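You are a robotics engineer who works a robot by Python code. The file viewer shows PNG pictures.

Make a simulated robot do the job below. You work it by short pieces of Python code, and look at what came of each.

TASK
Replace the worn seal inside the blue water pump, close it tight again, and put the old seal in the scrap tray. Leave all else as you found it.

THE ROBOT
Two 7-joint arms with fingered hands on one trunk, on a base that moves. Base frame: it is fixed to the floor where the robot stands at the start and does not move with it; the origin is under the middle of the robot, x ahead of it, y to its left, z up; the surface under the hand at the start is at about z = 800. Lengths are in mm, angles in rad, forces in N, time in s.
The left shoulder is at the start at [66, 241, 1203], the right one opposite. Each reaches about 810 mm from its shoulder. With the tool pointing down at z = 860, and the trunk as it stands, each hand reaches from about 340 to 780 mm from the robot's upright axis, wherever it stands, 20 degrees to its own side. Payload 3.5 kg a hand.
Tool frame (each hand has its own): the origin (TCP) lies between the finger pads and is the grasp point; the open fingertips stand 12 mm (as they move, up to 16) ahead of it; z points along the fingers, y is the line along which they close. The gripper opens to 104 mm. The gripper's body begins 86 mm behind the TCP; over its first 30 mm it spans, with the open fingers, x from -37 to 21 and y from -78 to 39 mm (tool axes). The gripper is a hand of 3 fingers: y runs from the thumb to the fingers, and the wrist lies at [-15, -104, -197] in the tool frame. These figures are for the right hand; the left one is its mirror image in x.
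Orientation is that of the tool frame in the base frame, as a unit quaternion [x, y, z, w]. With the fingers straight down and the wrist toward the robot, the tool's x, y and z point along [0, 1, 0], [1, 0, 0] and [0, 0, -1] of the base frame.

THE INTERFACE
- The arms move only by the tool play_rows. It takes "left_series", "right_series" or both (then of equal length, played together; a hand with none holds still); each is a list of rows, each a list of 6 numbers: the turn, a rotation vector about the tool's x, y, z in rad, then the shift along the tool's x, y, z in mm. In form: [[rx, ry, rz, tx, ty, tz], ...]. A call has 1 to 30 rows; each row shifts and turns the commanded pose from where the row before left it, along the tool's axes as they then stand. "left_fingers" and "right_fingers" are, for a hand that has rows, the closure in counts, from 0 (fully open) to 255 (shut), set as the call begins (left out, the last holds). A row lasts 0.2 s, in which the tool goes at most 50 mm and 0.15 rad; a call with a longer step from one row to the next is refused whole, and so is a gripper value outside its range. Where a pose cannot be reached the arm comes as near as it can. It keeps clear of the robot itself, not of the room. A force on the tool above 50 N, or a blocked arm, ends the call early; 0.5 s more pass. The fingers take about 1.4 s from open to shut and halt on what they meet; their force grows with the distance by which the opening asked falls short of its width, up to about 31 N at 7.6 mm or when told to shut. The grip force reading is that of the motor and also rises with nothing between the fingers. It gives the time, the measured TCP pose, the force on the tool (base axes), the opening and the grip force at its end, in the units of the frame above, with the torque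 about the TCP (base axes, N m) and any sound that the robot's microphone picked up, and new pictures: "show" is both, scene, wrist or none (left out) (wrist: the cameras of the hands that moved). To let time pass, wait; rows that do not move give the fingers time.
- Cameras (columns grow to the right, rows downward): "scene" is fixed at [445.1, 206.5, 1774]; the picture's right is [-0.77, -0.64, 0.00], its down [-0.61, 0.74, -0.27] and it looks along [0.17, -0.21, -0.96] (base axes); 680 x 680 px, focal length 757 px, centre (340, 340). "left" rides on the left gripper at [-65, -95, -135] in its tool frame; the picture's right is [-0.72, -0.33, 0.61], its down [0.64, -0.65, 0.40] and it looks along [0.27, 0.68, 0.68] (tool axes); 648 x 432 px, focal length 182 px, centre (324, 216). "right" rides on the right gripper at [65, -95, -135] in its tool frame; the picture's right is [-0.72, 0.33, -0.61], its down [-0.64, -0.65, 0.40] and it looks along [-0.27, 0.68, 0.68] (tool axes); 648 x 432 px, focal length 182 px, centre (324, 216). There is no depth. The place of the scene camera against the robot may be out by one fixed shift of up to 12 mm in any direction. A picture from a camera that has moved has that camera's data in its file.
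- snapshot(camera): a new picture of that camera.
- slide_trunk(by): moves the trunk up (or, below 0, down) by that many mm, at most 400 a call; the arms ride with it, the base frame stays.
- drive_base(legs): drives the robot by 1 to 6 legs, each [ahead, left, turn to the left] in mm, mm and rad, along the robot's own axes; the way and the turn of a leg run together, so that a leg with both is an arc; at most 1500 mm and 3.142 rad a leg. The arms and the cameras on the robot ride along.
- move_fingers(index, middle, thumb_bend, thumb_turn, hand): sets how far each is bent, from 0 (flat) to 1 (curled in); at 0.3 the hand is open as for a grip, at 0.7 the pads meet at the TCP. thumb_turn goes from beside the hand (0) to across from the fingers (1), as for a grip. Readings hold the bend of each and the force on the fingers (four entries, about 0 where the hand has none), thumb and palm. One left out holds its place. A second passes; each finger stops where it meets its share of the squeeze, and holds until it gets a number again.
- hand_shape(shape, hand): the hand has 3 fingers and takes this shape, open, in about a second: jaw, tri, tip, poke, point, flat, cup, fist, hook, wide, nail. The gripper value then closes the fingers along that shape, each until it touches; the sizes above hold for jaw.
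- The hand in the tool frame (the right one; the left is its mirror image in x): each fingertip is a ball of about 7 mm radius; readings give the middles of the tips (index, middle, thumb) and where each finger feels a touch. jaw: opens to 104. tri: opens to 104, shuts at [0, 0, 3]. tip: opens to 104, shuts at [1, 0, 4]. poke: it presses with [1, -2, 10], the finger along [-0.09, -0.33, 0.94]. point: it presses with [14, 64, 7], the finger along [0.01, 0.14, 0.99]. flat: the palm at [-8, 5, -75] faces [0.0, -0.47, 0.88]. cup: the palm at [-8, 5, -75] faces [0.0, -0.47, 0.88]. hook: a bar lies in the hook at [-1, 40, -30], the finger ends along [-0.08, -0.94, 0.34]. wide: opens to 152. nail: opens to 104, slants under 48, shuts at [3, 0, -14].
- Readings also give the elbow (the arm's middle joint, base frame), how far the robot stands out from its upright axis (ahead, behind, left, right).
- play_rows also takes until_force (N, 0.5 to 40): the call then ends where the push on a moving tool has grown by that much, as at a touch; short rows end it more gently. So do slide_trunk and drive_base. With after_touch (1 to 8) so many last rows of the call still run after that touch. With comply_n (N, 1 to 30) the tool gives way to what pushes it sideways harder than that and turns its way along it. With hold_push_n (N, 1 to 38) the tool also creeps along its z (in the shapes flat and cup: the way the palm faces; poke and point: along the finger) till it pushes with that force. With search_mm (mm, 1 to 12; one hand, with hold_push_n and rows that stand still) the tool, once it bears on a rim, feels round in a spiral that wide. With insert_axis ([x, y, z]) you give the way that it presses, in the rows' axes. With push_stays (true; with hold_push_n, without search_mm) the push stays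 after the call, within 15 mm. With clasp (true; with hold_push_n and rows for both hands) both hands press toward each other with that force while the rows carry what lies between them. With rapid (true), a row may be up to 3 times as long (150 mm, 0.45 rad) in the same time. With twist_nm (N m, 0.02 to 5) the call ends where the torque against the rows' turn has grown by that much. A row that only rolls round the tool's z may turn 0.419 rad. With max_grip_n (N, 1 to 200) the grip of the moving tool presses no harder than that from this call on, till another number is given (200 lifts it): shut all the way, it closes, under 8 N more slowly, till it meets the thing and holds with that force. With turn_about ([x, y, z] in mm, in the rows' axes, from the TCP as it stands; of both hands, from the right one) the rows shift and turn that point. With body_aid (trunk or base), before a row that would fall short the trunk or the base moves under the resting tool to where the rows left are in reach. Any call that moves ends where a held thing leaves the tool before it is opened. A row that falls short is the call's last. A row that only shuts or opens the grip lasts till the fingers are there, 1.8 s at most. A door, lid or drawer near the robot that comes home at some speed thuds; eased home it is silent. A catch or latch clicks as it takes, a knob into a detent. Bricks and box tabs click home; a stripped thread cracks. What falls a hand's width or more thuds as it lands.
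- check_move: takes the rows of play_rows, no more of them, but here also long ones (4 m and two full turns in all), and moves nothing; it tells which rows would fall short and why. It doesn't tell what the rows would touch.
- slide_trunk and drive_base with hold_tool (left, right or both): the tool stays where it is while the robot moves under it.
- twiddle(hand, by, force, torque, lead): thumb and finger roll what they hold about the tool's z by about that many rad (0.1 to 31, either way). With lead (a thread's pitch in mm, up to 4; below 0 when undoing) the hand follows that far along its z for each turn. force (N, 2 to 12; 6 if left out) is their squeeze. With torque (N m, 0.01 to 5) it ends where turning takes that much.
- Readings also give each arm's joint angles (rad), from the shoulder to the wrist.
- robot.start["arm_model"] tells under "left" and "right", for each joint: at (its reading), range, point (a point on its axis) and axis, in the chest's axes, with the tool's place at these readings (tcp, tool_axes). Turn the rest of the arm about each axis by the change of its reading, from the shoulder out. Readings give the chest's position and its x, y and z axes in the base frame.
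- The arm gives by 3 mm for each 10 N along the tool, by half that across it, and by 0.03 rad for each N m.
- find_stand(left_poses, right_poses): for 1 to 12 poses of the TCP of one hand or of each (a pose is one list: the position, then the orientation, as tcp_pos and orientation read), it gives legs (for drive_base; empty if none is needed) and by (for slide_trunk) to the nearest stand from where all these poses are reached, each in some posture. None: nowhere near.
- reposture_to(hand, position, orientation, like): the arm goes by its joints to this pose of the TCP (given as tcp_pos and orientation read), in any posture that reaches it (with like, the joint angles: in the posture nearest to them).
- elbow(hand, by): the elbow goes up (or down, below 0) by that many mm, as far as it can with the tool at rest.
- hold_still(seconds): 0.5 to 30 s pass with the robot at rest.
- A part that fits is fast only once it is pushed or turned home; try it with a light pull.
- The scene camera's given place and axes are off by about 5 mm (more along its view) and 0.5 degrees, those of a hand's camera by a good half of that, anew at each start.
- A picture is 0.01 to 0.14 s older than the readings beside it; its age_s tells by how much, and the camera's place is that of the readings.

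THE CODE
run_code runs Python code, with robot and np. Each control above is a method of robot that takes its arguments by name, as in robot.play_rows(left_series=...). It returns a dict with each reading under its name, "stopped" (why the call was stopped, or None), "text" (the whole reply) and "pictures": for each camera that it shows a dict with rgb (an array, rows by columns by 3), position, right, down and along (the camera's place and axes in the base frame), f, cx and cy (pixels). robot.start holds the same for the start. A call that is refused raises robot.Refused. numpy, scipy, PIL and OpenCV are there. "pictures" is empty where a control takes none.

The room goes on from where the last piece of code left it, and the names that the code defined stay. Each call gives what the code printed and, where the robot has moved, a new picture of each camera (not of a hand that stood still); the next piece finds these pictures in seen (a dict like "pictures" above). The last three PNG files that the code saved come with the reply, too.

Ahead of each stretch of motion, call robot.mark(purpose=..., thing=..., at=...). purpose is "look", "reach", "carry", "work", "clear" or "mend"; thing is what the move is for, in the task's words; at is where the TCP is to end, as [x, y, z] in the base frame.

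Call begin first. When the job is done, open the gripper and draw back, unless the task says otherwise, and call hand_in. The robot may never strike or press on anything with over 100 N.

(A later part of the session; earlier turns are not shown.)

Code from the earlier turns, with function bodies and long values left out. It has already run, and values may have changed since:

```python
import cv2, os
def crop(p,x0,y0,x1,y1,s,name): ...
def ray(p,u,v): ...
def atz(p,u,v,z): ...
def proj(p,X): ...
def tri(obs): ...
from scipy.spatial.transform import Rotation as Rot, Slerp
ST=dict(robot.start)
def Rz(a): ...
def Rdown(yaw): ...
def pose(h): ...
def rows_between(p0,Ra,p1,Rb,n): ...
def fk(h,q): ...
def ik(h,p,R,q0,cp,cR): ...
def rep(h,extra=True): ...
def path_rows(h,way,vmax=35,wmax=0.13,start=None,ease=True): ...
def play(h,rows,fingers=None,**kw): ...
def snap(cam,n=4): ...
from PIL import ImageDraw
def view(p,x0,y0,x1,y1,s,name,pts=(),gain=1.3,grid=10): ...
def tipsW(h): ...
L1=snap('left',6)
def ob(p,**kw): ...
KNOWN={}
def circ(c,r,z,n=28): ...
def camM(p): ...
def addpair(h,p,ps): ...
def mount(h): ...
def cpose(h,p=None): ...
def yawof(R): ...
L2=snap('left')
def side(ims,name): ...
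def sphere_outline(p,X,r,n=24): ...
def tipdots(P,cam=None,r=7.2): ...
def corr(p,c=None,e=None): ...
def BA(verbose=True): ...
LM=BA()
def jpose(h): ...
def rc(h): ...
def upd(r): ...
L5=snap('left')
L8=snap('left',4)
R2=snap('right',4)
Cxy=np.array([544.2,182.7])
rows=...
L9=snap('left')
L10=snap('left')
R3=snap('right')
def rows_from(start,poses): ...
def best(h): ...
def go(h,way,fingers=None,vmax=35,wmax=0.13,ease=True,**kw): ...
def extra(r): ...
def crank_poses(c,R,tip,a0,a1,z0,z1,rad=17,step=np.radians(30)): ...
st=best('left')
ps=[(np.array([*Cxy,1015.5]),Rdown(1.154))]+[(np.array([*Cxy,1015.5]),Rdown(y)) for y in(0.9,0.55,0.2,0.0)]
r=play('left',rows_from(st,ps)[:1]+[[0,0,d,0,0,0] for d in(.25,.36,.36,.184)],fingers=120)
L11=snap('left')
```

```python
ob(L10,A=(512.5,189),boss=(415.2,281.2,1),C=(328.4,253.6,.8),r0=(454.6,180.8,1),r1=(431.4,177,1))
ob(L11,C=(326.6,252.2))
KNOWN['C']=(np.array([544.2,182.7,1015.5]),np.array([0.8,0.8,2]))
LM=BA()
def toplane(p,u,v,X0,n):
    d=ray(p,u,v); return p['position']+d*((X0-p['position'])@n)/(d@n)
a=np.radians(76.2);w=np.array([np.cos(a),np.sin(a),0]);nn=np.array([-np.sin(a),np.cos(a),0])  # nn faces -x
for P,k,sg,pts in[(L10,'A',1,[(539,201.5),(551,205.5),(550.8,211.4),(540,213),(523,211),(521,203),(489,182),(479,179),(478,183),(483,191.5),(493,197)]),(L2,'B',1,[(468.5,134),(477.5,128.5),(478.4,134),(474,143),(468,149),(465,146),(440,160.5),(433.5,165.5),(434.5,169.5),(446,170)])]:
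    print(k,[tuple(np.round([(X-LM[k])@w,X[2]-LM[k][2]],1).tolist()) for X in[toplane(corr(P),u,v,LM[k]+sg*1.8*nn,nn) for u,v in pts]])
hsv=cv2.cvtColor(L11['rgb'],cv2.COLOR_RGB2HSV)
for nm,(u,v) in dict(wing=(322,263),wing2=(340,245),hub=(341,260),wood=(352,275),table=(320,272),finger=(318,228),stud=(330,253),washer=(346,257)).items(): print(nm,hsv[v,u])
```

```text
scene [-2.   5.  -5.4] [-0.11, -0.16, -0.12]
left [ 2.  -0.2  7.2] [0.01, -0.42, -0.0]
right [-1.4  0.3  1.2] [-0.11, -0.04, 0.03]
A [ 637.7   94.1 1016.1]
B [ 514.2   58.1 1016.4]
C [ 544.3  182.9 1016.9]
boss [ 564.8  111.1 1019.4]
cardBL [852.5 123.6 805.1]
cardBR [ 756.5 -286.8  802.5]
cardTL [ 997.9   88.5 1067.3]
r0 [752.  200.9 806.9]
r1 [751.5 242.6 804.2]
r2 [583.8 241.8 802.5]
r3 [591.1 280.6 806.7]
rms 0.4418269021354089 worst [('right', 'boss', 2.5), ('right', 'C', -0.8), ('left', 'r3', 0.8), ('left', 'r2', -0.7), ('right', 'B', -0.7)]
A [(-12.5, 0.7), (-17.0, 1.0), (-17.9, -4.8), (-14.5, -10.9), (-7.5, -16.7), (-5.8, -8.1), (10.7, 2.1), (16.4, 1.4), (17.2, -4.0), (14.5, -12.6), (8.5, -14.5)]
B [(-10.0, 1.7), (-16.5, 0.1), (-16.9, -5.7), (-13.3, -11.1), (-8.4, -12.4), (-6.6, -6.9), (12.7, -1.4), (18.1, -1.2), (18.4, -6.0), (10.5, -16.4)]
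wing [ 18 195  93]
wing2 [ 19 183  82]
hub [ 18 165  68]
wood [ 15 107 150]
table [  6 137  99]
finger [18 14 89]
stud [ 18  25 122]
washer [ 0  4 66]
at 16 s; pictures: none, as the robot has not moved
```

```python
WP=np.array([(6.5,10),(11,18.6),(17,18.2),(17.9,12.8),(14,6.5),(7.5,2.5)])
def nut_parts(X,a,R=None):
    w=np.array([np.cos(a),np.sin(a),0]);n=np.array([-np.sin(a),np.cos(a),0]);z=np.array([0,0,1.])
    parts=[np.array([s*r*w+h*z+t*n for r,h in WP for t in(-1.8,1.8)]) for s in(1,-1)]
    parts.append(np.array([[7.8*np.cos(t),7.8*np.sin(t),h] for t in np.linspace(0,6.283,16,endpoint=False) for h in(0,9.5)]))
    return [np.asarray(X)+(p if R is None else p@R.T) for p in parts]
def brass_score(p):
    hsv=cv2.cvtColor(p['rgb'],cv2.COLOR_RGB2HSV).astype(float);H_,S_,V_=hsv[...,0],hsv[...,1],hsv[...,2]
    br=(H_>=14)&(H_<=32)&(S_>130); unk=(S_<75)|(V_<25)
    return np.where(br,1.,np.where(unk,0,-1.))
def render(q,parts,box,S=4):
    x0,y0,x1,y1=box;m=np.zeros(((y1-y0)*S,(x1-x0)*S),np.uint8)
    for P in parts:
        uv=(proj(q,P)-[x0,y0])*S-0.5; cv2.fillConvexPoly(m,cv2.convexHull(np.round(uv*8).astype(np.int32)),255,shift=3)
    return cv2.resize(m,(x1-x0,y1-y0),interpolation=cv2.INTER_AREA)/255.
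from scipy.optimize import minimize
def fit_nut(pics,xy,zs,free_xy=0.7,angs=None):
    D=[]
    for p in pics:
        q=corr(p);c=proj(q,[*xy,np.mean(zs)+9]);rad=int(50*q['f']/((np.array([*xy,np.mean(zs)])-q['position'])@q['along']))
        Hh,W=p['rgb'].shape[:2];box=(max(0,int(c[0])-rad),max(0,int(c[1])-rad),min(W,int(c[0])+rad),min(Hh,int(c[1])+rad))
        D.append((q,box,brass_score(p)[box[1]:box[3],box[0]:box[2]]))
    def sc(x): 
        parts=nut_parts([xy[0]+x[2],xy[1]+x[3],x[1]],x[0]/20)
        return -sum((render(q,parts,b)*s).sum() for q,b,s in D)+3*(x[2]**2+x[3]**2)/free_xy**2
    g=[(sc([a*20,z,0,0]),a*20,z) for a in(np.radians(np.arange(0,180,10)) if angs is None else angs) for z in zs]; _,a,z=min(g)
    x0=np.array([a,z,0,0]);s=minimize(sc,x0,method='Nelder-Mead',options=dict(initial_simplex=np.vstack([x0,x0+np.diag([2,1.5,.8,.8])]),xatol=.05,fatol=.3))
    return dict(a=(s.x[0]/20)%np.pi,deg=round(np.degrees(s.x[0]/20)%180,1),z=round(s.x[1],1),xy=np.round(np.array(xy)+s.x[2:],1),score=round(-s.fun))
def nutview(p,f,s=9,rad=38,name=None):
    q=corr(p);X=[*f['xy'],f['z']];c=proj(q,[*f['xy'],f['z']+9]).astype(int)
    im=view(q,int(c[0]-rad),int(c[1]-rad),int(c[0]+rad),int(c[1]+rad),s,None);d=ImageDraw.Draw(im)
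    for P in nut_parts(X,f['a']):
        uv=((proj(q,P)-(c-rad))*s).astype(np.float32);hh=cv2.convexHull(uv)[:,0];d.line([tuple(x) for x in hh]+[tuple(hh[0])],fill=(0,255,0))
    if name: im.save(name)
    return im
for P in(L1,L2,L5,L11): print(fit_nut([P],Cxy,np.arange(994,1010,2)))
f0=fit_nut([L11],Cxy,np.arange(994,1010,2))
R_=Rdown(0); tip=np.array([-0.4,33.8,3.6])
ps=[(np.array([Cxy[0]+24,Cxy[1]+2,1011])-R_@tip,R_),(np.array([Cxy[0]+16.5*np.cos(.35),Cxy[1]+16.5*np.sin(.35),1011])-R_@tip,R_)]+crank_poses(Cxy,R_,tip,0.35,np.radians(60+720),1011,1014,rad=16.5)
rows=rows_from(best('left'),ps);print(len(rows))
r=play('left',rows); rep('left'); rc('left'); extra(r)
L12=snap('left'); f=fit_nut([L12],Cxy,np.arange(994,1014,2)); print(f)
side([nutview(L11,f0),nutview(L12,f)],'a.png')
```

```text
{'a': np.float64(1.323919308507636), 'deg': np.float64(75.9), 'z': np.float64(999.4), 'xy': array([544.1, 183. ]), 'score': 137}
{'a': np.float64(1.2994182123919604), 'deg': np.float64(74.5), 'z': np.float64(999.3), 'xy': array([544.2, 182.9]), 'score': 260}
{'a': np.float64(1.3013575764922096), 'deg': np.float64(74.6), 'z': np.float64(998.5), 'xy': array([544.3, 182.6]), 'score': 270}
{'a': np.float64(1.7538915770060648), 'deg': np.float64(100.5), 'z': np.float64(998.4), 'xy': array([544.4, 182.8]), 'score': 246}
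28
t=22.5 left p=[517.9, 196.3, 1016.8] yaw=0.004 zax=[-0.006, 0.003, -1.0] F=[2.8, -1.4, -0.3] T=[0.01, 0.0, -0.03] gap=59.2 gf=0.0 stop=None
   tips=[[1.4, 39.2, 4.6], [8.6, -4.0, -47.4], [0.0, -36.5, 2.4]] ff=[1.8, 0.0, 0.0, 0.0, 0.0, 0.1] q=[1.822, 0.887, -1.669, 2.053, 1.03, -1.3, 1.26]
  best [ 518.5  197.3 1016.2] 0.003 [-0.005, 0.002, -1.0] fk [ 519.   197.7 1015.9] touch [[1.0, 33.4, 2.1], None, None] meanF None
["left joints allow a turn about the tool's z of: [3.491, -2.443]"]
{'a': np.float64(1.3914644995776047), 'deg': np.float64(79.7), 'z': np.float64(999.8), 'xy': array([544.4, 183. ]), 'score': 193}
at 23 s; pictures: scene, left, a.png
```

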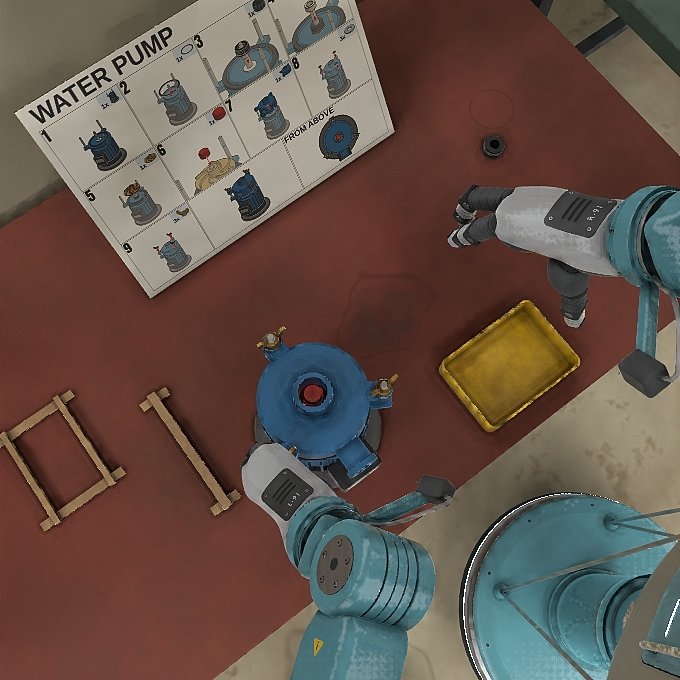

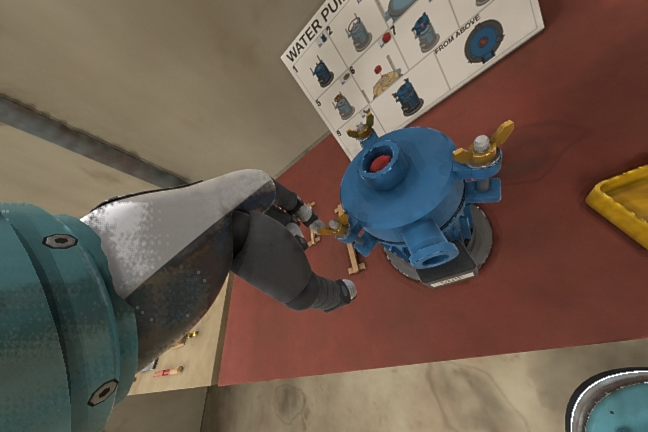

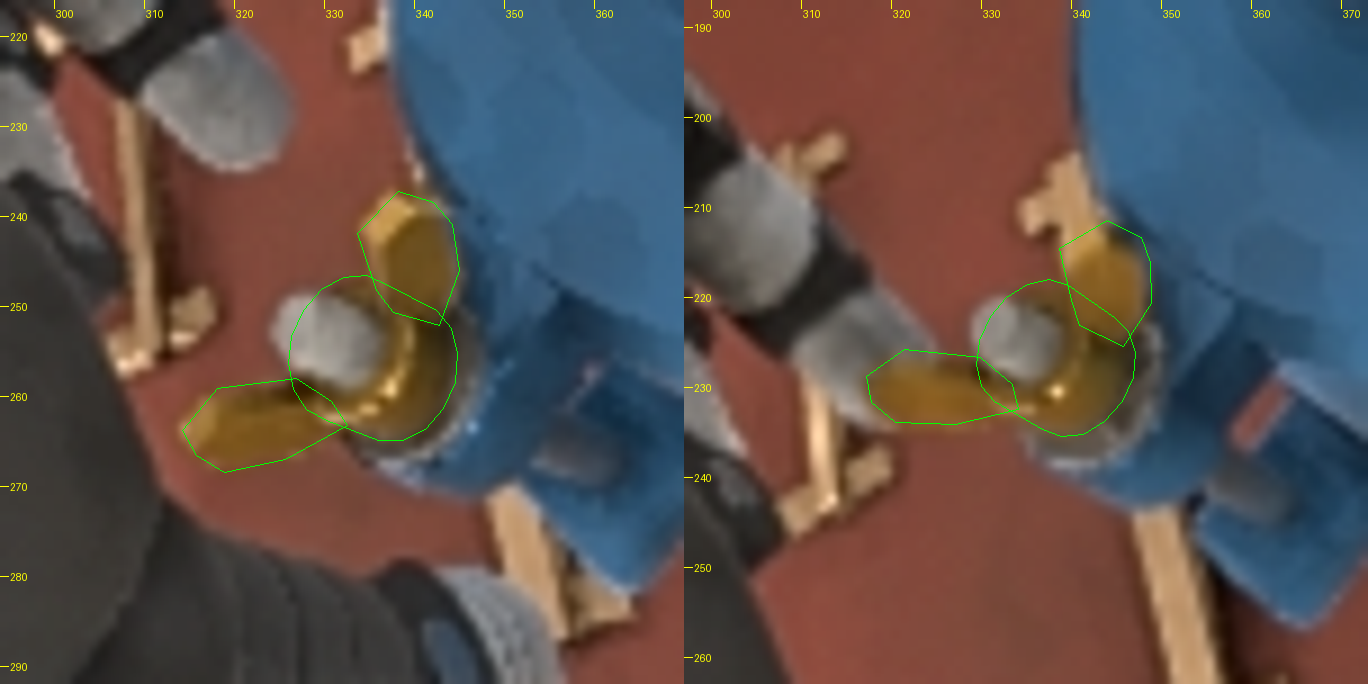

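```python
def spin(h,c,R_,tip,a0,turns,z0,z1,rad=16.5,n=10):
    st=(np.array([c[0]+rad*np.cos(a0),c[1]+rad*np.sin(a0),z0])-R_@tip,R_)
    ps=crank_poses(c,R_,tip,a0,a0+turns*2*np.pi,z0,z1,rad=rad,step=2*np.pi/n)
    return rows_from(st,ps)
rows=spin('left',Cxy,R_,tip,np.radians(60),3,1014,1016.5,n=10)
r=play('left',rows); rep('left'); rc('left'); extra(r)
L13=snap('left'); f=fit_nut([L13],Cxy,np.arange(994,1014,2)); print(f)
side([nutview(L12,fit_nut([L12],Cxy,np.arange(994,1014,2))),nutview(L13,f)],'a.png')
```

```text
t=29.6 left p=[519.9, 196.9, 1019.3] yaw=0.004 zax=[-0.006, 0.003, -1.0] F=[-0.9, -0.1, -0.2] T=[-0.04, 0.01, -0.02] gap=56.4 gf=0.0 stop=None
   tips=[[-0.4, 35.2, 3.7], [8.6, -4.0, -47.4], [0.0, -36.5, 2.4]] ff=[0.1, 0.0, 0.0, 0.0, 0.1, 0.0] q=[1.81, 0.881, -1.667, 2.042, 1.026, -1.299, 1.257]
  best [ 520.1  197.2 1019.7] 0.004 [-0.006, 0.002, -1.0] fk [ 520.4  197.  1021. ] touch None meanF None
["left joints allow a turn about the tool's z of: [3.491, -2.443]"]
{'a': np.float64(1.4935770626537082), 'deg': np.float64(85.6), 'z': np.float64(1002.4), 'xy': array([544.2, 183.3]), 'score': 236}
at 30 s; pictures: scene, left, a.png
```

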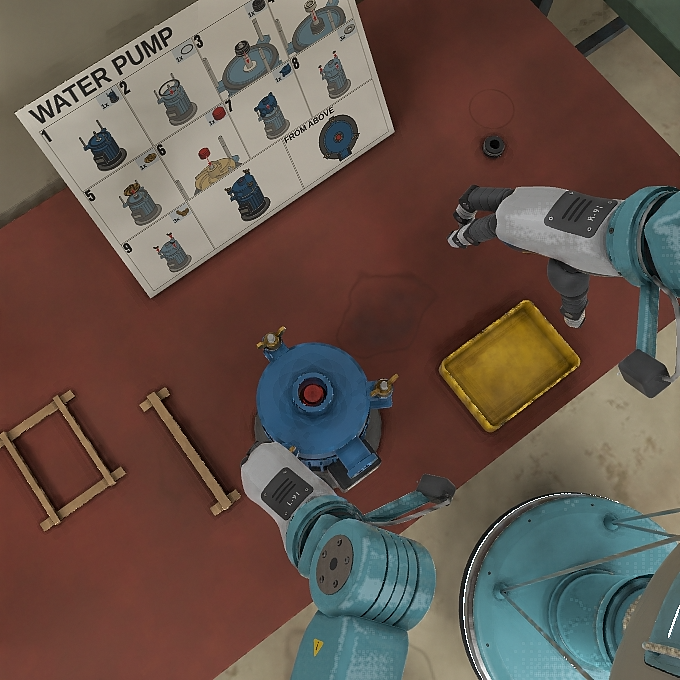

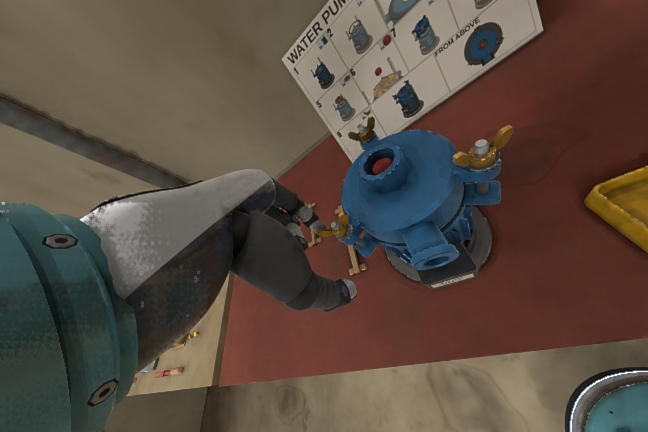

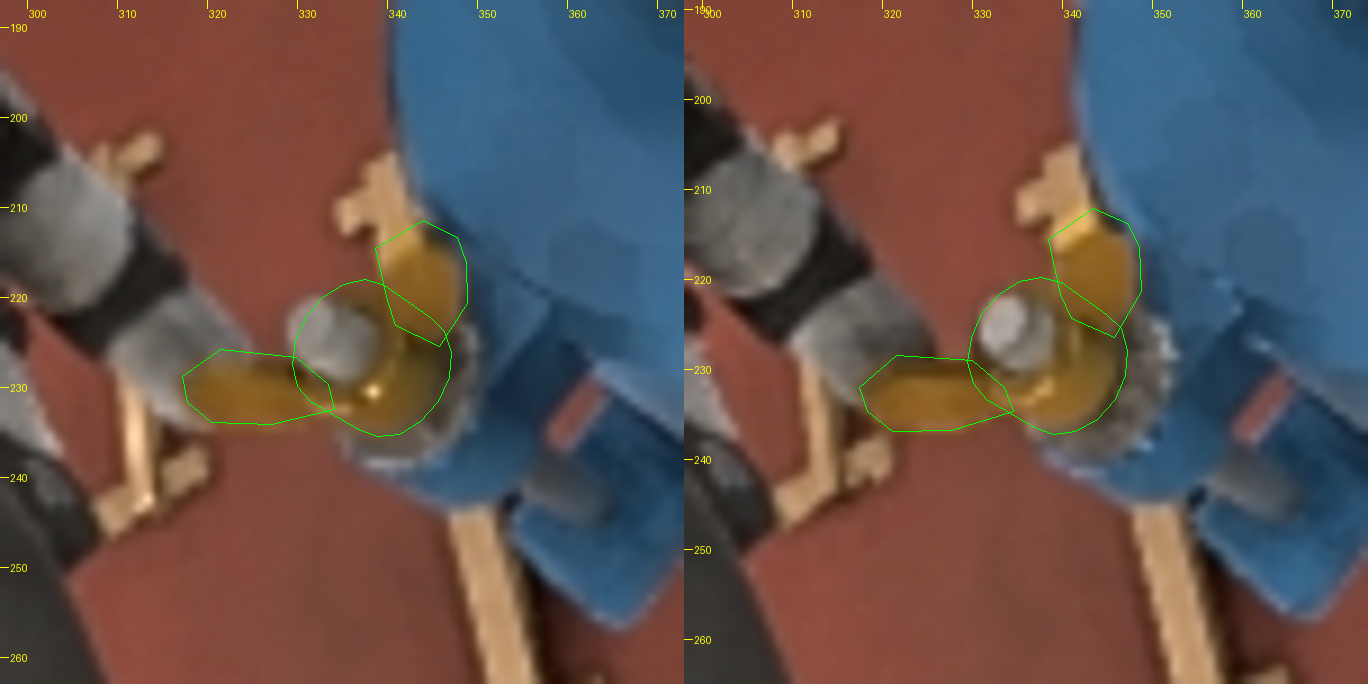

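```python
robot.mark(purpose='reach',thing='wing nut (near left)',at=[544.2,182.7,1010])
r=go('left',[([544.2+0.4,182.7+0.5,1015],Rdown(-.07)),([544.6,183.2,1010],Rdown(-.07))],vmax=14); rep('left',False); rc('left')
r=play('left',[[0]*6]*2,fingers=255,max_grip_n=6); rep('left'); rc('left')
L14=snap('left'); f=fit_nut([L14],Cxy,np.arange(994,1014,2)); print(f); nutview(L14,f,name='a.png')
```

```text
t=30.8 left p=[543.6, 183.7, 1010.9] yaw=-0.072 zax=[0.003, 0.003, -1.0] F=[0.3, 1.2, -1.2] T=[0.0, 0.02, 0.03] gap=56.4 gf=0.1 stop=None
  best [ 544.5  182.3 1011.4] -0.073 [0.005, 0.002, -1.0] fk [ 544.9  181.6 1013.1] touch None meanF None
t=33.3 left p=[544.0, 183.9, 1010.9] yaw=-0.072 zax=[0.004, 0.001, -1.0] F=[1.9, 0.2, 0.1] T=[-0.05, 0.0, -0.01] gap=10.7 gf=3.4 stop=None
   tips=[[-1.6, 12.2, 3.6], [7.6, -3.0, -51.7], [0.1, -13.2, 2.9]] ff=[5.9, 0.0, 0.1, 0.0, 5.0, 0.0] q=[1.775, 0.822, -1.665, 1.936, 1.018, -1.216, 1.162]
  best [ 544.7  182.8 1010.8] -0.072 [0.005, 0.002, -1.0] fk [ 544.6  182.8 1011.3] touch [[-2.6, 6.5, 3.3], None, [-0.3, -7.7, 2.6]] meanF [0.64, -0.09, 0.1]
{'a': np.float64(1.6831250544035554), 'deg': np.float64(96.4), 'z': np.float64(999.9), 'xy': array([544.1, 183.2]), 'score': 98}
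at 33 s; pictures: scene, left, a.png
```

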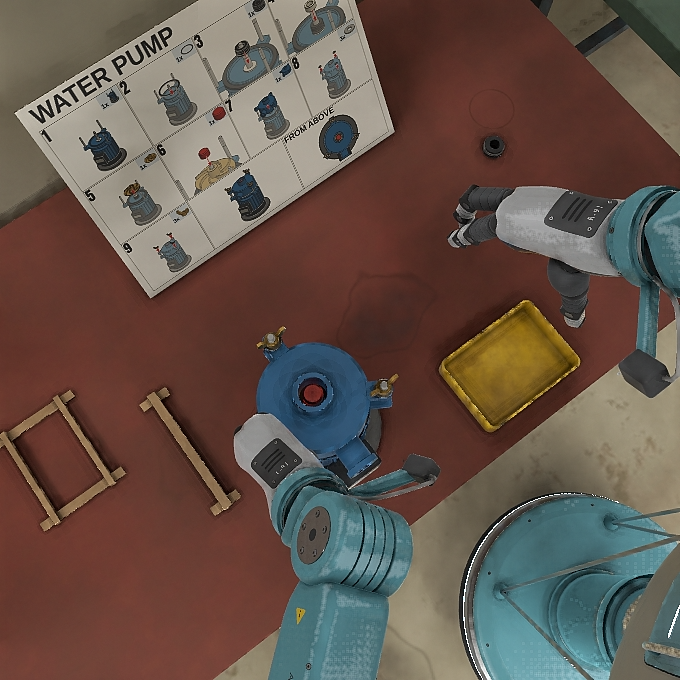

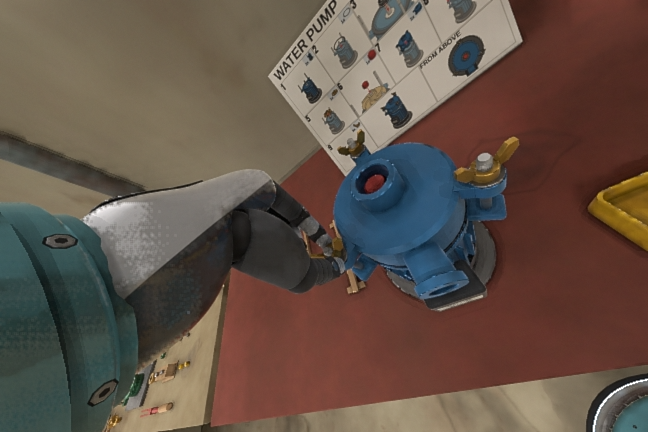

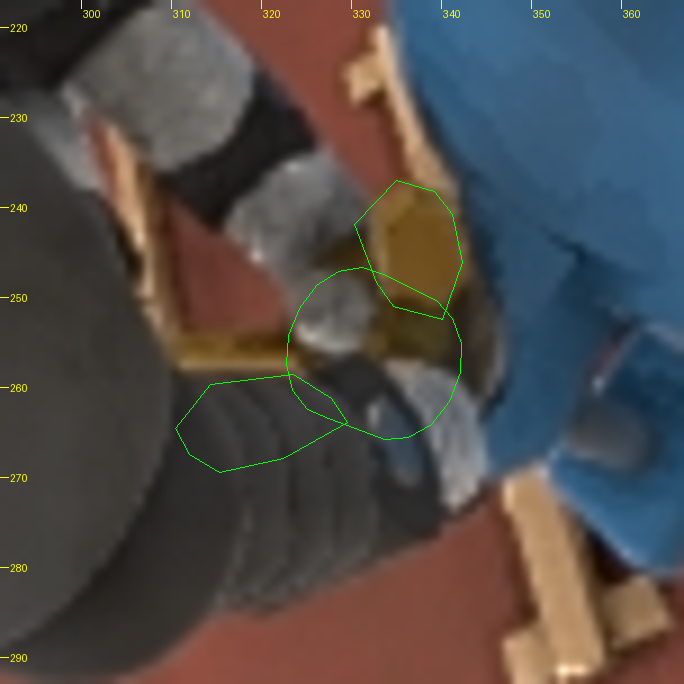

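```python
robot.mark(purpose='work',thing='wing nut (near left)',at=[544.5,182.8,1035])
r=play('left',[[0,0,0,0,0,-2]]*3+[[0,0,0,0,0,-4]]*4,until_force=3); rep('left'); rc('left'); extra(r)
L15=snap('left'); side([view(corr(P),300,220,370,290,10,None) for P in(L14,L15)],'a.png')
```

```text
t=35.1 left p=[542.9, 182.9, 1032.9] yaw=-0.072 zax=[0.004, 0.001, -1.0] F=[0.6, 0.5, -1.2] T=[-0.01, 0.03, 0.02] gap=11.3 gf=2.9 stop=None
   tips=[[-1.6, 12.2, 3.6], [8.5, -3.0, -53.7], [0.3, -13.5, 3.1]] ff=[2.6, 0.0, 0.1, 0.0, 2.8, 0.0] q=[1.81, 0.822, -1.635, 1.934, 1.066, -1.251, 1.136]
  best [ 543.3  182.9 1032.8] -0.072 [0.005, 0.002, -1.0] fk [ 544.6  182.6 1033.8] touch [[-1.9, 7.4, 4.0], None, [-1.7, -8.3, 3.3]] meanF None
["left joints allow a turn about the tool's z of: [2.443, -2.618]"]
at 35 s; pictures: scene, left, a.png
```

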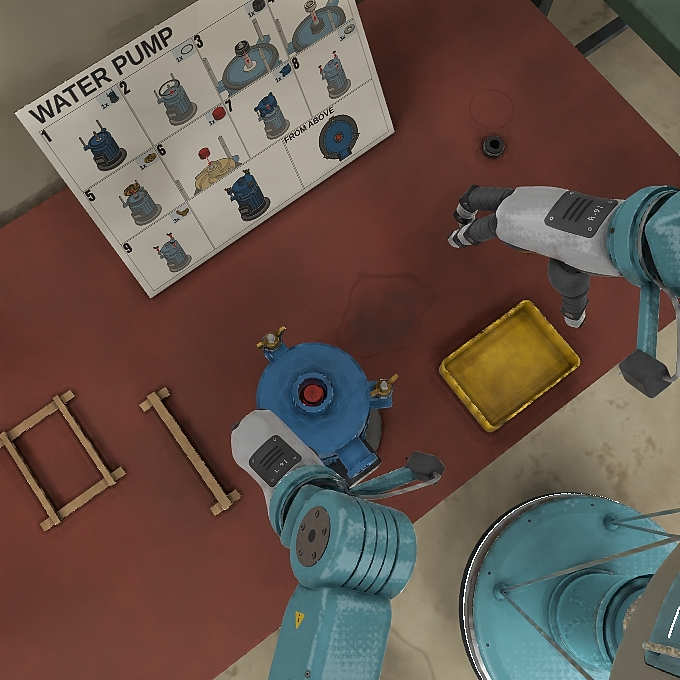

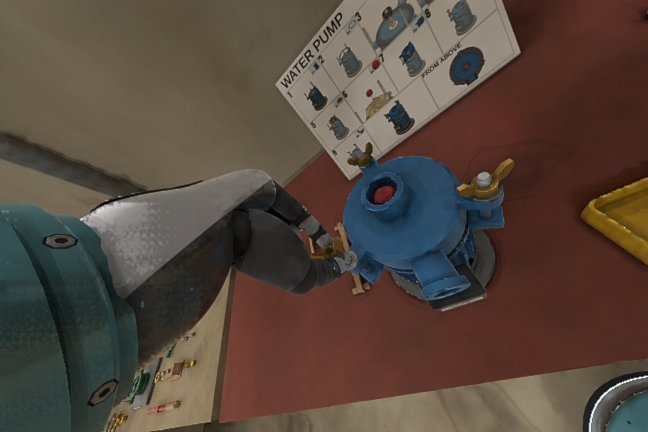

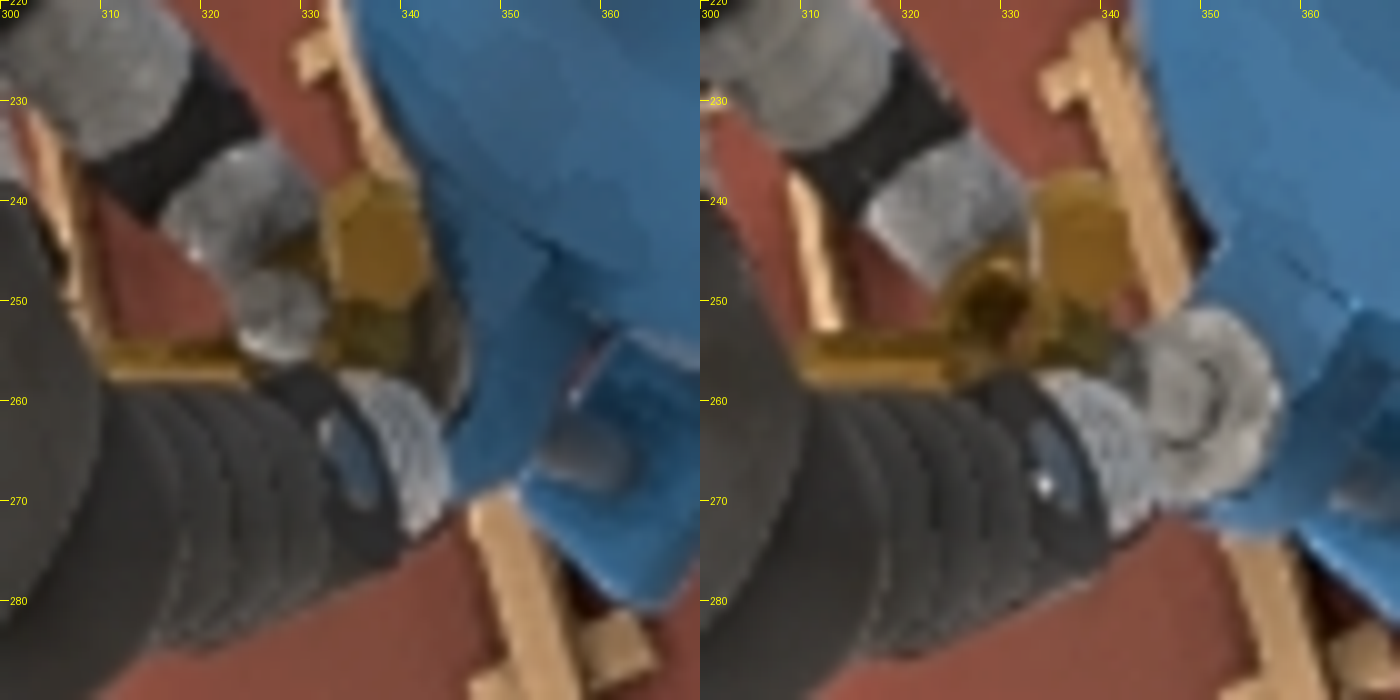

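```python
NP={'C':np.array([480,295.])}
robot.mark(purpose='carry',thing='wing nut (near left)',at=[480,295,813])
R_=Rdown(-.07)
r=go('left',[([530,205,1040],R_),([490,275,990],R_),([480,295,900],R_),([480,295,826],R_)],vmax=36); rep('left'); rc('left')
L16=snap('left')
r=play('left',[[0,0,0,0,0,3]]*2+[[0,0,0,0,0,2]]*9,until_force=1.5); rep('left'); rc('left'); extra(r)
L17=snap('left'); side([view(corr(P),300,220,370,290,10,None) for P in(L16,L17)],'a.png')
```

```text
t=37.6 left p=[478.6, 294.5, 827.2] yaw=-0.072 zax=[-0.0, -0.003, -1.0] F=[-0.4, -0.2, 0.2] T=[0.0, -0.02, -0.02] gap=9.2 gf=2.9 stop=None
   tips=[[0.4, 11.9, 4.3], [8.0, -2.7, -53.0], [0.3, -13.5, 3.1]] ff=[2.5, 0.1, 0.0, 0.0, 2.6, 0.0] q=[1.408, 1.138, -1.85, 1.983, 0.531, -0.808, 1.274]
  best [479.  294.9 825.8] -0.072 [-0.002, -0.003, -1.0] fk [479.  295.2 825.3] touch [[-2.3, 7.4, 4.1], None, [-1.1, -8.4, 2.9]] meanF None
t=39.6 left p=[480.0, 294.7, 812.6] yaw=-0.072 zax=[-0.0, -0.003, -1.0] F=[-0.8, -0.4, 0.7] T=[0.0, -0.03, -0.01] gap=9.2 gf=3.2 stop=stopped in row 8 (left hand): the force on the tool changed by as much as was asked; the commanded pose now lies on the row's line, as far along as the tool got
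   tips=[[-1.0, 12.5, 3.7], [8.0, -2.7, -53.0], [-1.8, -14.2, 3.3]] ff=[3.3, 0.0, 0.0, 0.0, 2.8, 0.0] q=[1.372, 1.121, -1.847, 1.951, 0.492, -0.787, 1.297]
  best [479.6 295.2 812.7] -0.072 [-0.001, -0.003, -1.0] fk [480.  296.1 812.2] touch [[-1.0, 7.3, 5.4], None, [-1.3, -7.8, 2.9]] meanF None
["left joints allow a turn about the tool's z of: [0.524, -2.269]", "stopped in row 8 (left hand): the force on the tool changed by as much as was asked; the commanded pose now lies on the row's line, as far along as the tool got"]
at 40 s; pictures: scene, left, a.png
```

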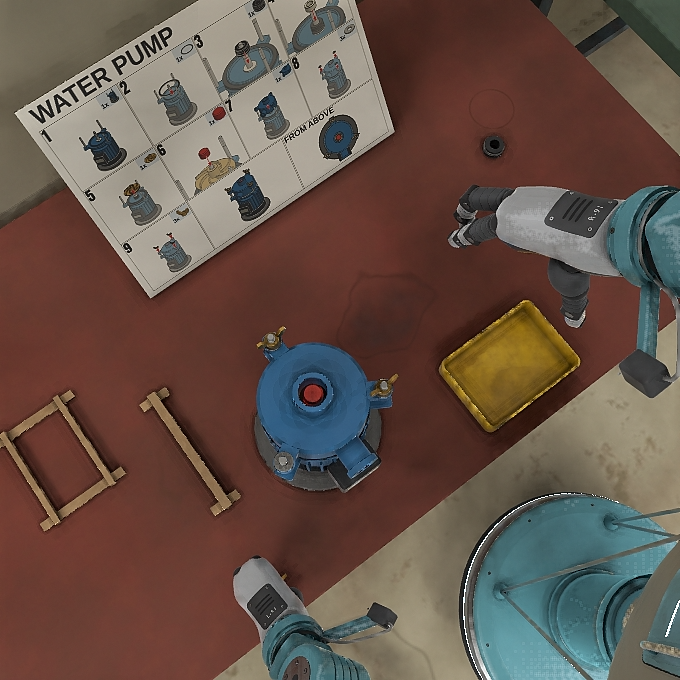

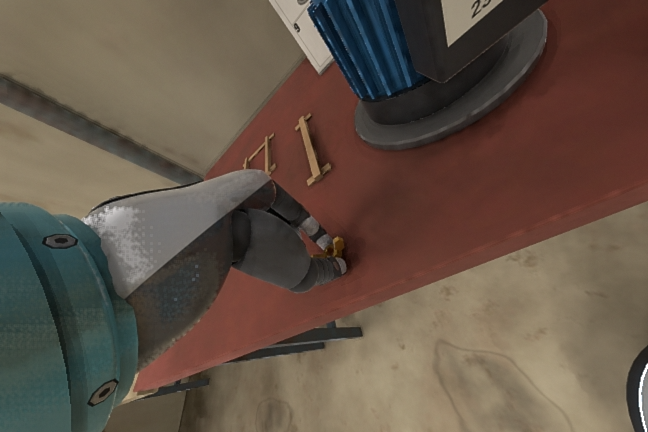

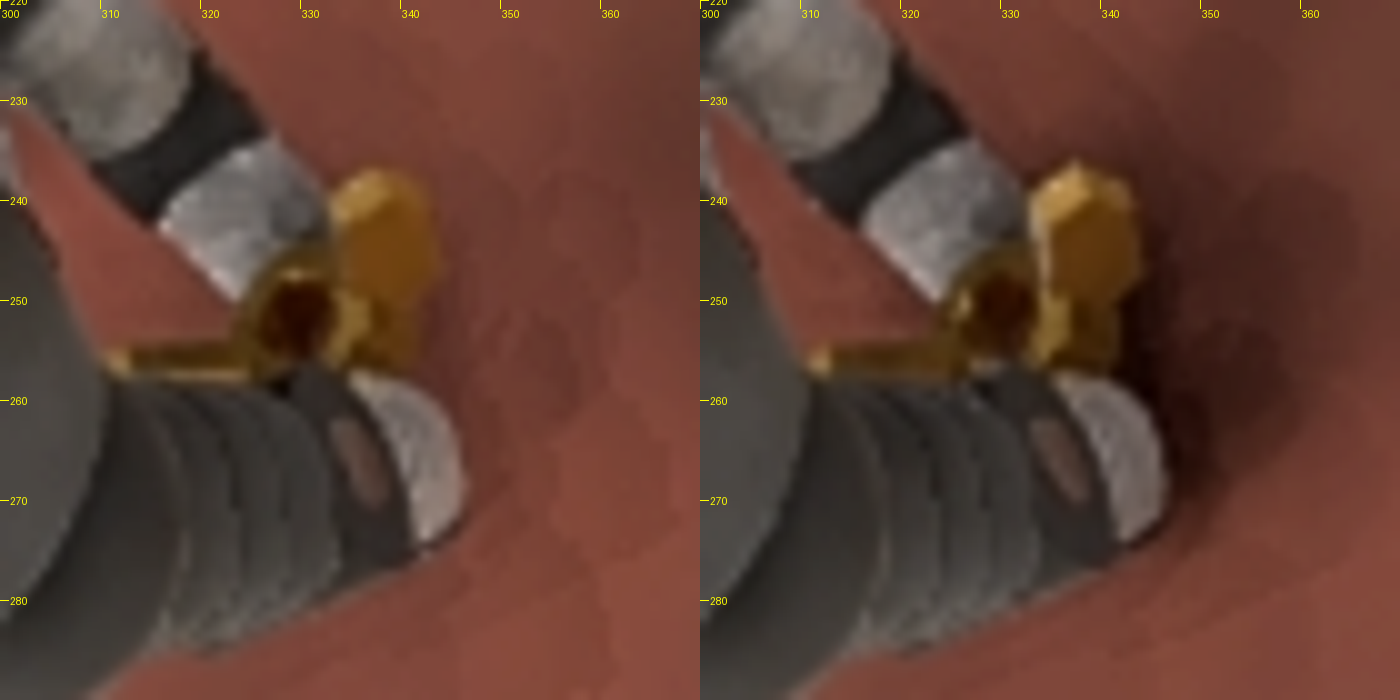

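```python
def both(lrows,rrows,lf=None,rf=None,**kw):
    n=max(len(lrows),len(rrows)); a=dict(left_series=list(lrows)+[[0]*6]*(n-len(lrows)),right_series=list(rrows)+[[0]*6]*(n-len(rrows)))
    if lf is not None:a['left_fingers']=int(lf)
    if rf is not None:a['right_fingers']=int(rf)
    return upd(robot.play_rows(**a,**kw))
def prow(h,way,vmax=35,wmax=0.13,ease=True): return path_rows(h,way,vmax,wmax,start=best(h),ease=ease)
Bxy=LM['B'][:2].copy(); Axy=LM['A'][:2].copy()
rr=prow('right',[([*Bxy,1050],Rdown(.4)),([*Bxy,1015.5],Rdown(.4)),([*Bxy,1015.5],Rdown(1.2))])
print(robot.check_move(right_series=rr)['text'])
robot.mark(purpose='clear',thing='wing nut (near left)',at=[480,295,850])
r=play('left',[[0]*6],fingers=180); rep('left')
L18=snap('left'); f=fit_nut([L18],NP['C'],np.arange(796,810,2),free_xy=3); print(f)
r=upd(robot.hand_shape(shape='tip',hand='right'))
robot.mark(purpose='reach',thing='wing nut (near right)',at=[*map(float,Bxy),1015.5])
lr=prow('left',[([480,295,850],Rdown(-.07)),([520,320,1000],Rdown(-.4))])
rr=prow('right',[([*Bxy,1045],Rdown(.4))])
r=both(lr,rr,rf=214); rep('left',False); rep('right'); rc('right')
R4=snap('right');S1=snap('scene')
f2=fit_nut([S1],NP['C'],np.arange(800,806,2),free_xy=3); print(f2)
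f3=fit_nut([R4],Bxy,np.arange(994,1004,2),free_xy=1); print(f3)
side([nutview(L18,f,s=7),nutview(S1,f2,s=7),nutview(R4,f3,s=7)],'a.png')
view(corr(R4),150,140,340,300,7,'b.png',[LM[k] for k in('A','B','C','boss')])
```

```text
every row is in reach
right fingertips at the last pose, as now bent (base frame): [[529.0, 114.0, 1013.0], [546.0, 109.0, 1012.0], [492.0, 3.0, 1014.0]]
t=41.1 left p=[480.1, 294.8, 812.6] yaw=-0.072 zax=[-0.0, -0.003, -1.0] F=[0.6, -0.6, 0.4] T=[-0.02, -0.02, 0.0] gap=28.5 gf=0.0 stop=None
   tips=[[0.5, 22.9, 3.3], [9.3, -3.9, -47.8], [0.4, -24.3, 2.8]] ff=[0.3, 0.1, 0.0, 0.0, 0.0, 0.1] q=[1.372, 1.121, -1.847, 1.951, 0.492, -0.787, 1.297]
{'a': np.float64(1.3286877467324605), 'deg': np.float64(76.1), 'z': np.float64(794.9), 'xy': array([482.1, 295.4]), 'score': 142}
t=44.1 left p=[518.8, 319.6, 1000.4] yaw=-0.401 zax=[-0.005, 0.004, -1.0] F=[-0.6, -0.6, 0.0] T=[0.02, 0.0, 0.01] gap=28.5 gf=0.1 stop=None
t=44.1 right p=[515.1, 58.3, 1045.5] yaw=0.401 zax=[0.0, 0.0, -1.0] F=[0.7, -0.5, 0.4] T=[0.0, -0.01, 0.02] gap=15.0 gf=0.0 stop=None
   tips=[[1.9, 9.5, 1.4], [-8.6, -4.0, -47.8], [0.3, -10.8, 2.2]] ff=[0.0, 0.0, 0.0, 0.0, 0.0, 0.1] q=[1.695, 0.185, -1.436, 1.653, -2.129, 1.388, -2.061]
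  best [ 514.8   58.4 1045.8] 0.402 [-0.0, -0.0, -1.0] fk [ 514.7   58.1 1046.7] touch None meanF None
{'a': np.float64(1.3586803424850291), 'deg': np.float64(77.8), 'z': np.float64(801.6), 'xy': array([478.5, 294.2]), 'score': 87}
{'a': np.float64(1.2297166476286285), 'deg': np.float64(70.5), 'z': np.float64(998.6), 'xy': array([514.5,  58.2]), 'score': 154}
at 44 s; pictures: scene, right, left, a.png, b.png
```

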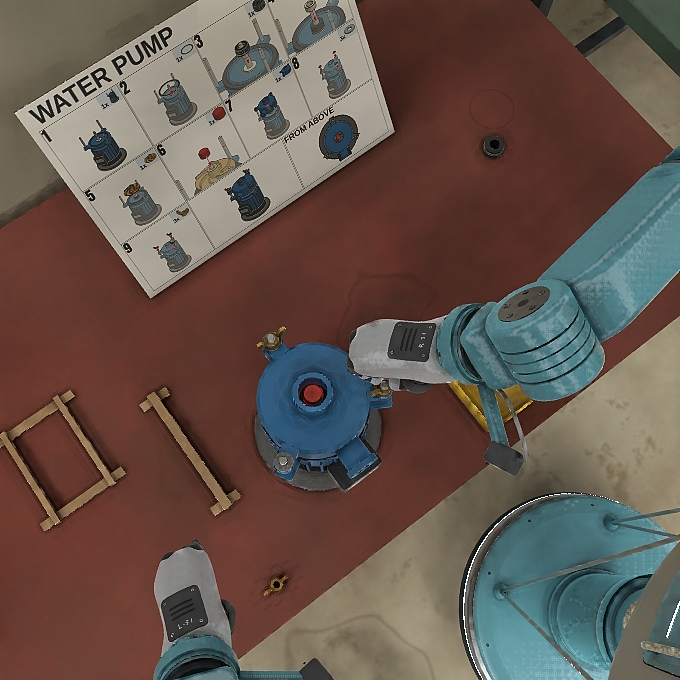

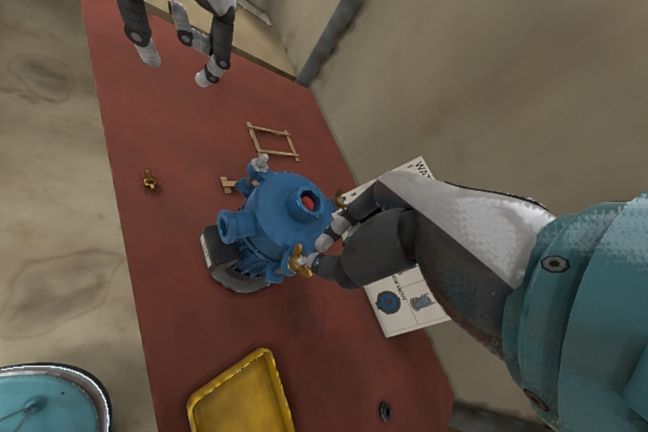

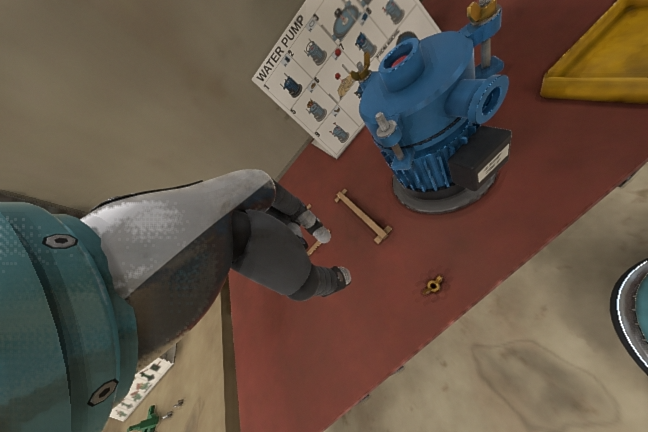

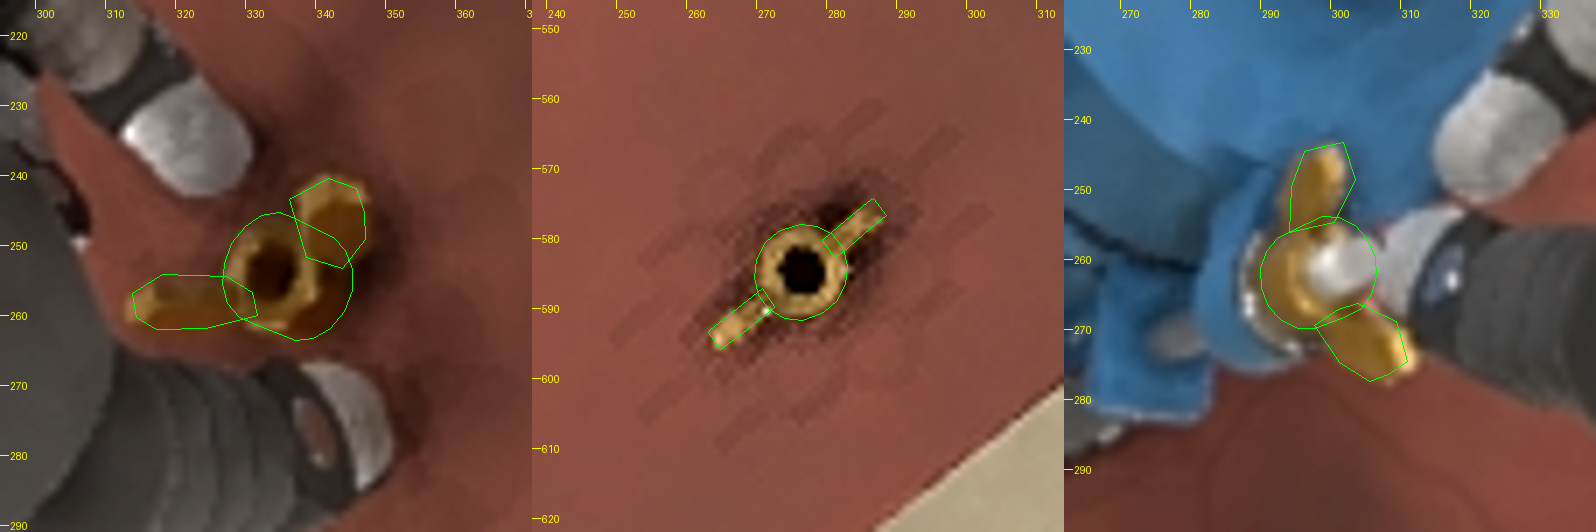

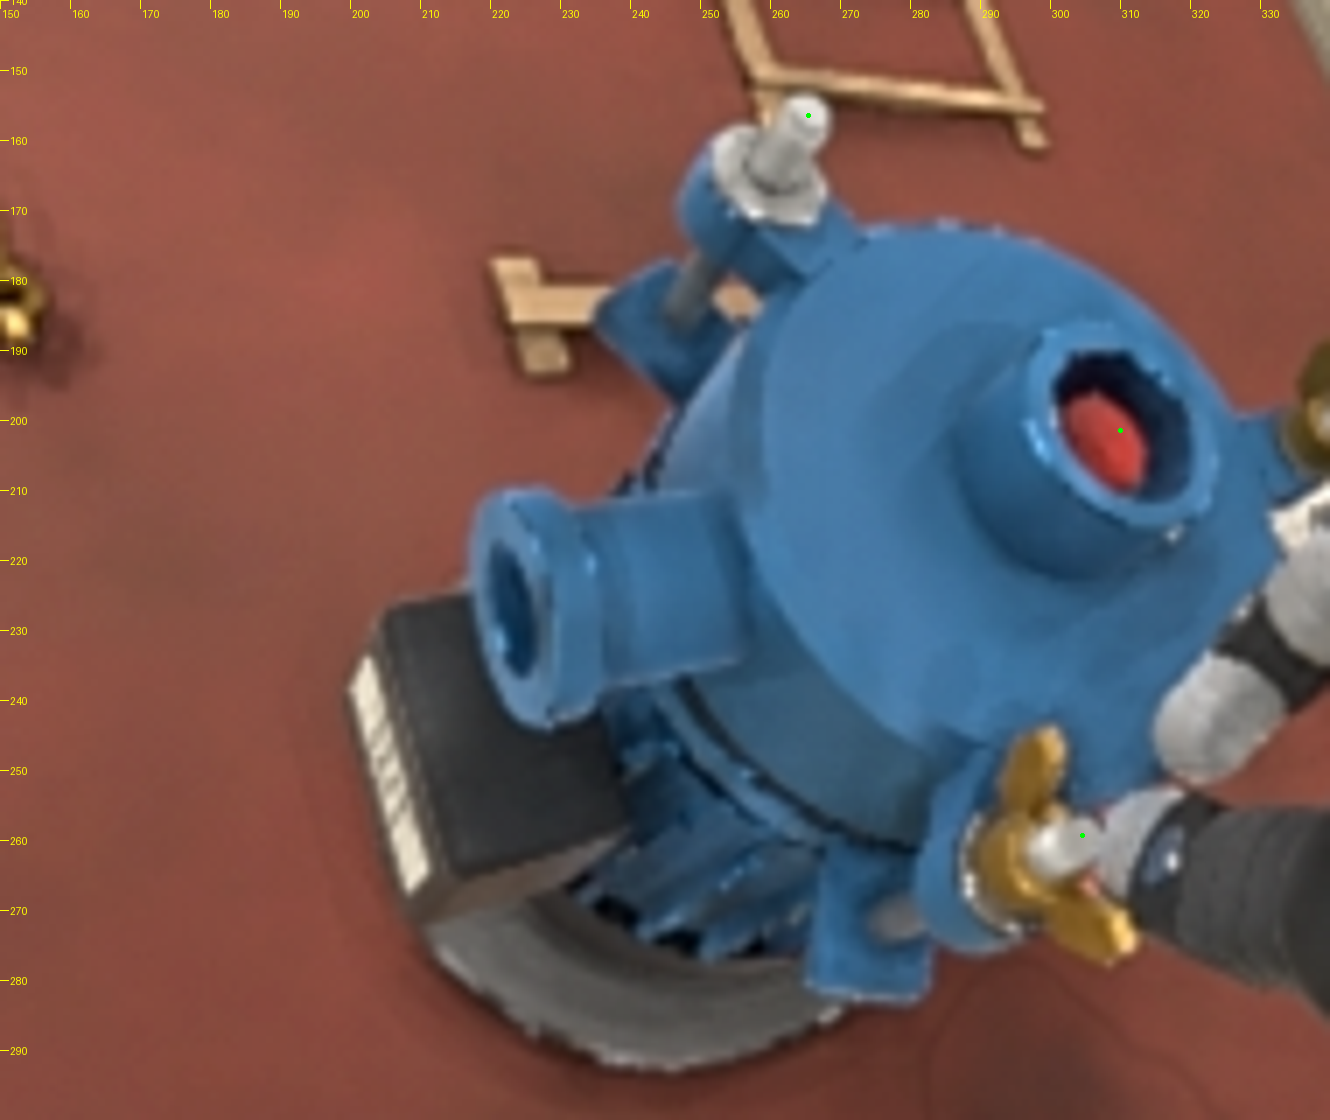

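```python
r=go('right',[([*Bxy,1015],Rdown(.4))],fingers=204,vmax=8,until_force=4); rep('right'); rc('right')
R5=snap('right'); print(fit_nut([R5],Bxy,np.arange(994,1004,2),free_xy=1))
assert ST['stopped'] is None
robot.mark(purpose='work',thing='wing nut (near right)',at=[*map(float,Bxy),1015])
r=play('right',[[0,0,-0.1,0,0,0]]*8,twist_nm=0.15); rep('right'); rc('right'); extra(r)
R6=snap('right'); f=fit_nut([R6],Bxy,np.arange(996,1002,2),free_xy=1); print(f)
side([view(corr(P),285,220,355,290,10,None,[LM['B']]) for P in(R5,R6)],'a.png')
```

```text
t=45.8 right p=[514.4, 56.5, 1015.1] yaw=0.401 zax=[0.0, 0.0, -1.0] F=[-0.1, 0.5, 0.3] T=[-0.02, 0.01, 0.04] gap=17.3 gf=0.1 stop=None
   tips=[[2.0, 16.9, 3.9], [-8.3, -3.9, -46.6], [0.0, -17.7, 3.1]] ff=[0.1, 0.0, 0.0, 0.0, 0.0, 0.0] q=[1.646, 0.192, -1.478, 1.667, -2.185, 1.349, -2.033]
  best [ 513.8   57.3 1015.4] 0.402 [-0.0, 0.0, -1.0] fk [ 513.5   58.1 1016.3] touch None meanF None
{'a': np.float64(1.0756125995258887), 'deg': np.float64(61.6), 'z': np.float64(992.8), 'xy': array([514.3,  58.2]), 'score': 95}
t=47.9 right p=[513.7, 56.5, 1014.8] yaw=1.131 zax=[0.002, 0.002, -1.0] F=[-0.4, 0.3, -0.7] T=[0.0, 0.01, -0.02] gap=23.5 gf=0.2 stop=None
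   tips=[[0.5, 17.0, 4.0], [-8.3, -3.9, -46.6], [0.3, -18.7, 3.3]] ff=[0.2, 0.0, 0.0, 0.0, 0.0, 0.0] q=[1.794, 0.281, -1.656, 1.524, -1.562, 0.871, -3.005]
  best [ 513.3   57.3 1015.1] 1.131 [0.002, 0.002, -1.0] fk [ 512.1   57.9 1015.5] touch None meanF None
['right hand out of reach, approached as far as the arm can: row 8 (row 8: joint 7 at its end (1 is at the shoulder); short by 0.0 mm and 0.07 rad)', "right joints allow a turn about the tool's z of: [2.269, 0.0]"]
{'a': np.float64(1.4511130630706268), 'deg': np.float64(83.1), 'z': np.float64(994.6), 'xy': array([514.5,  58. ]), 'score': 102}
at 48 s; pictures: scene, right, a.png
```

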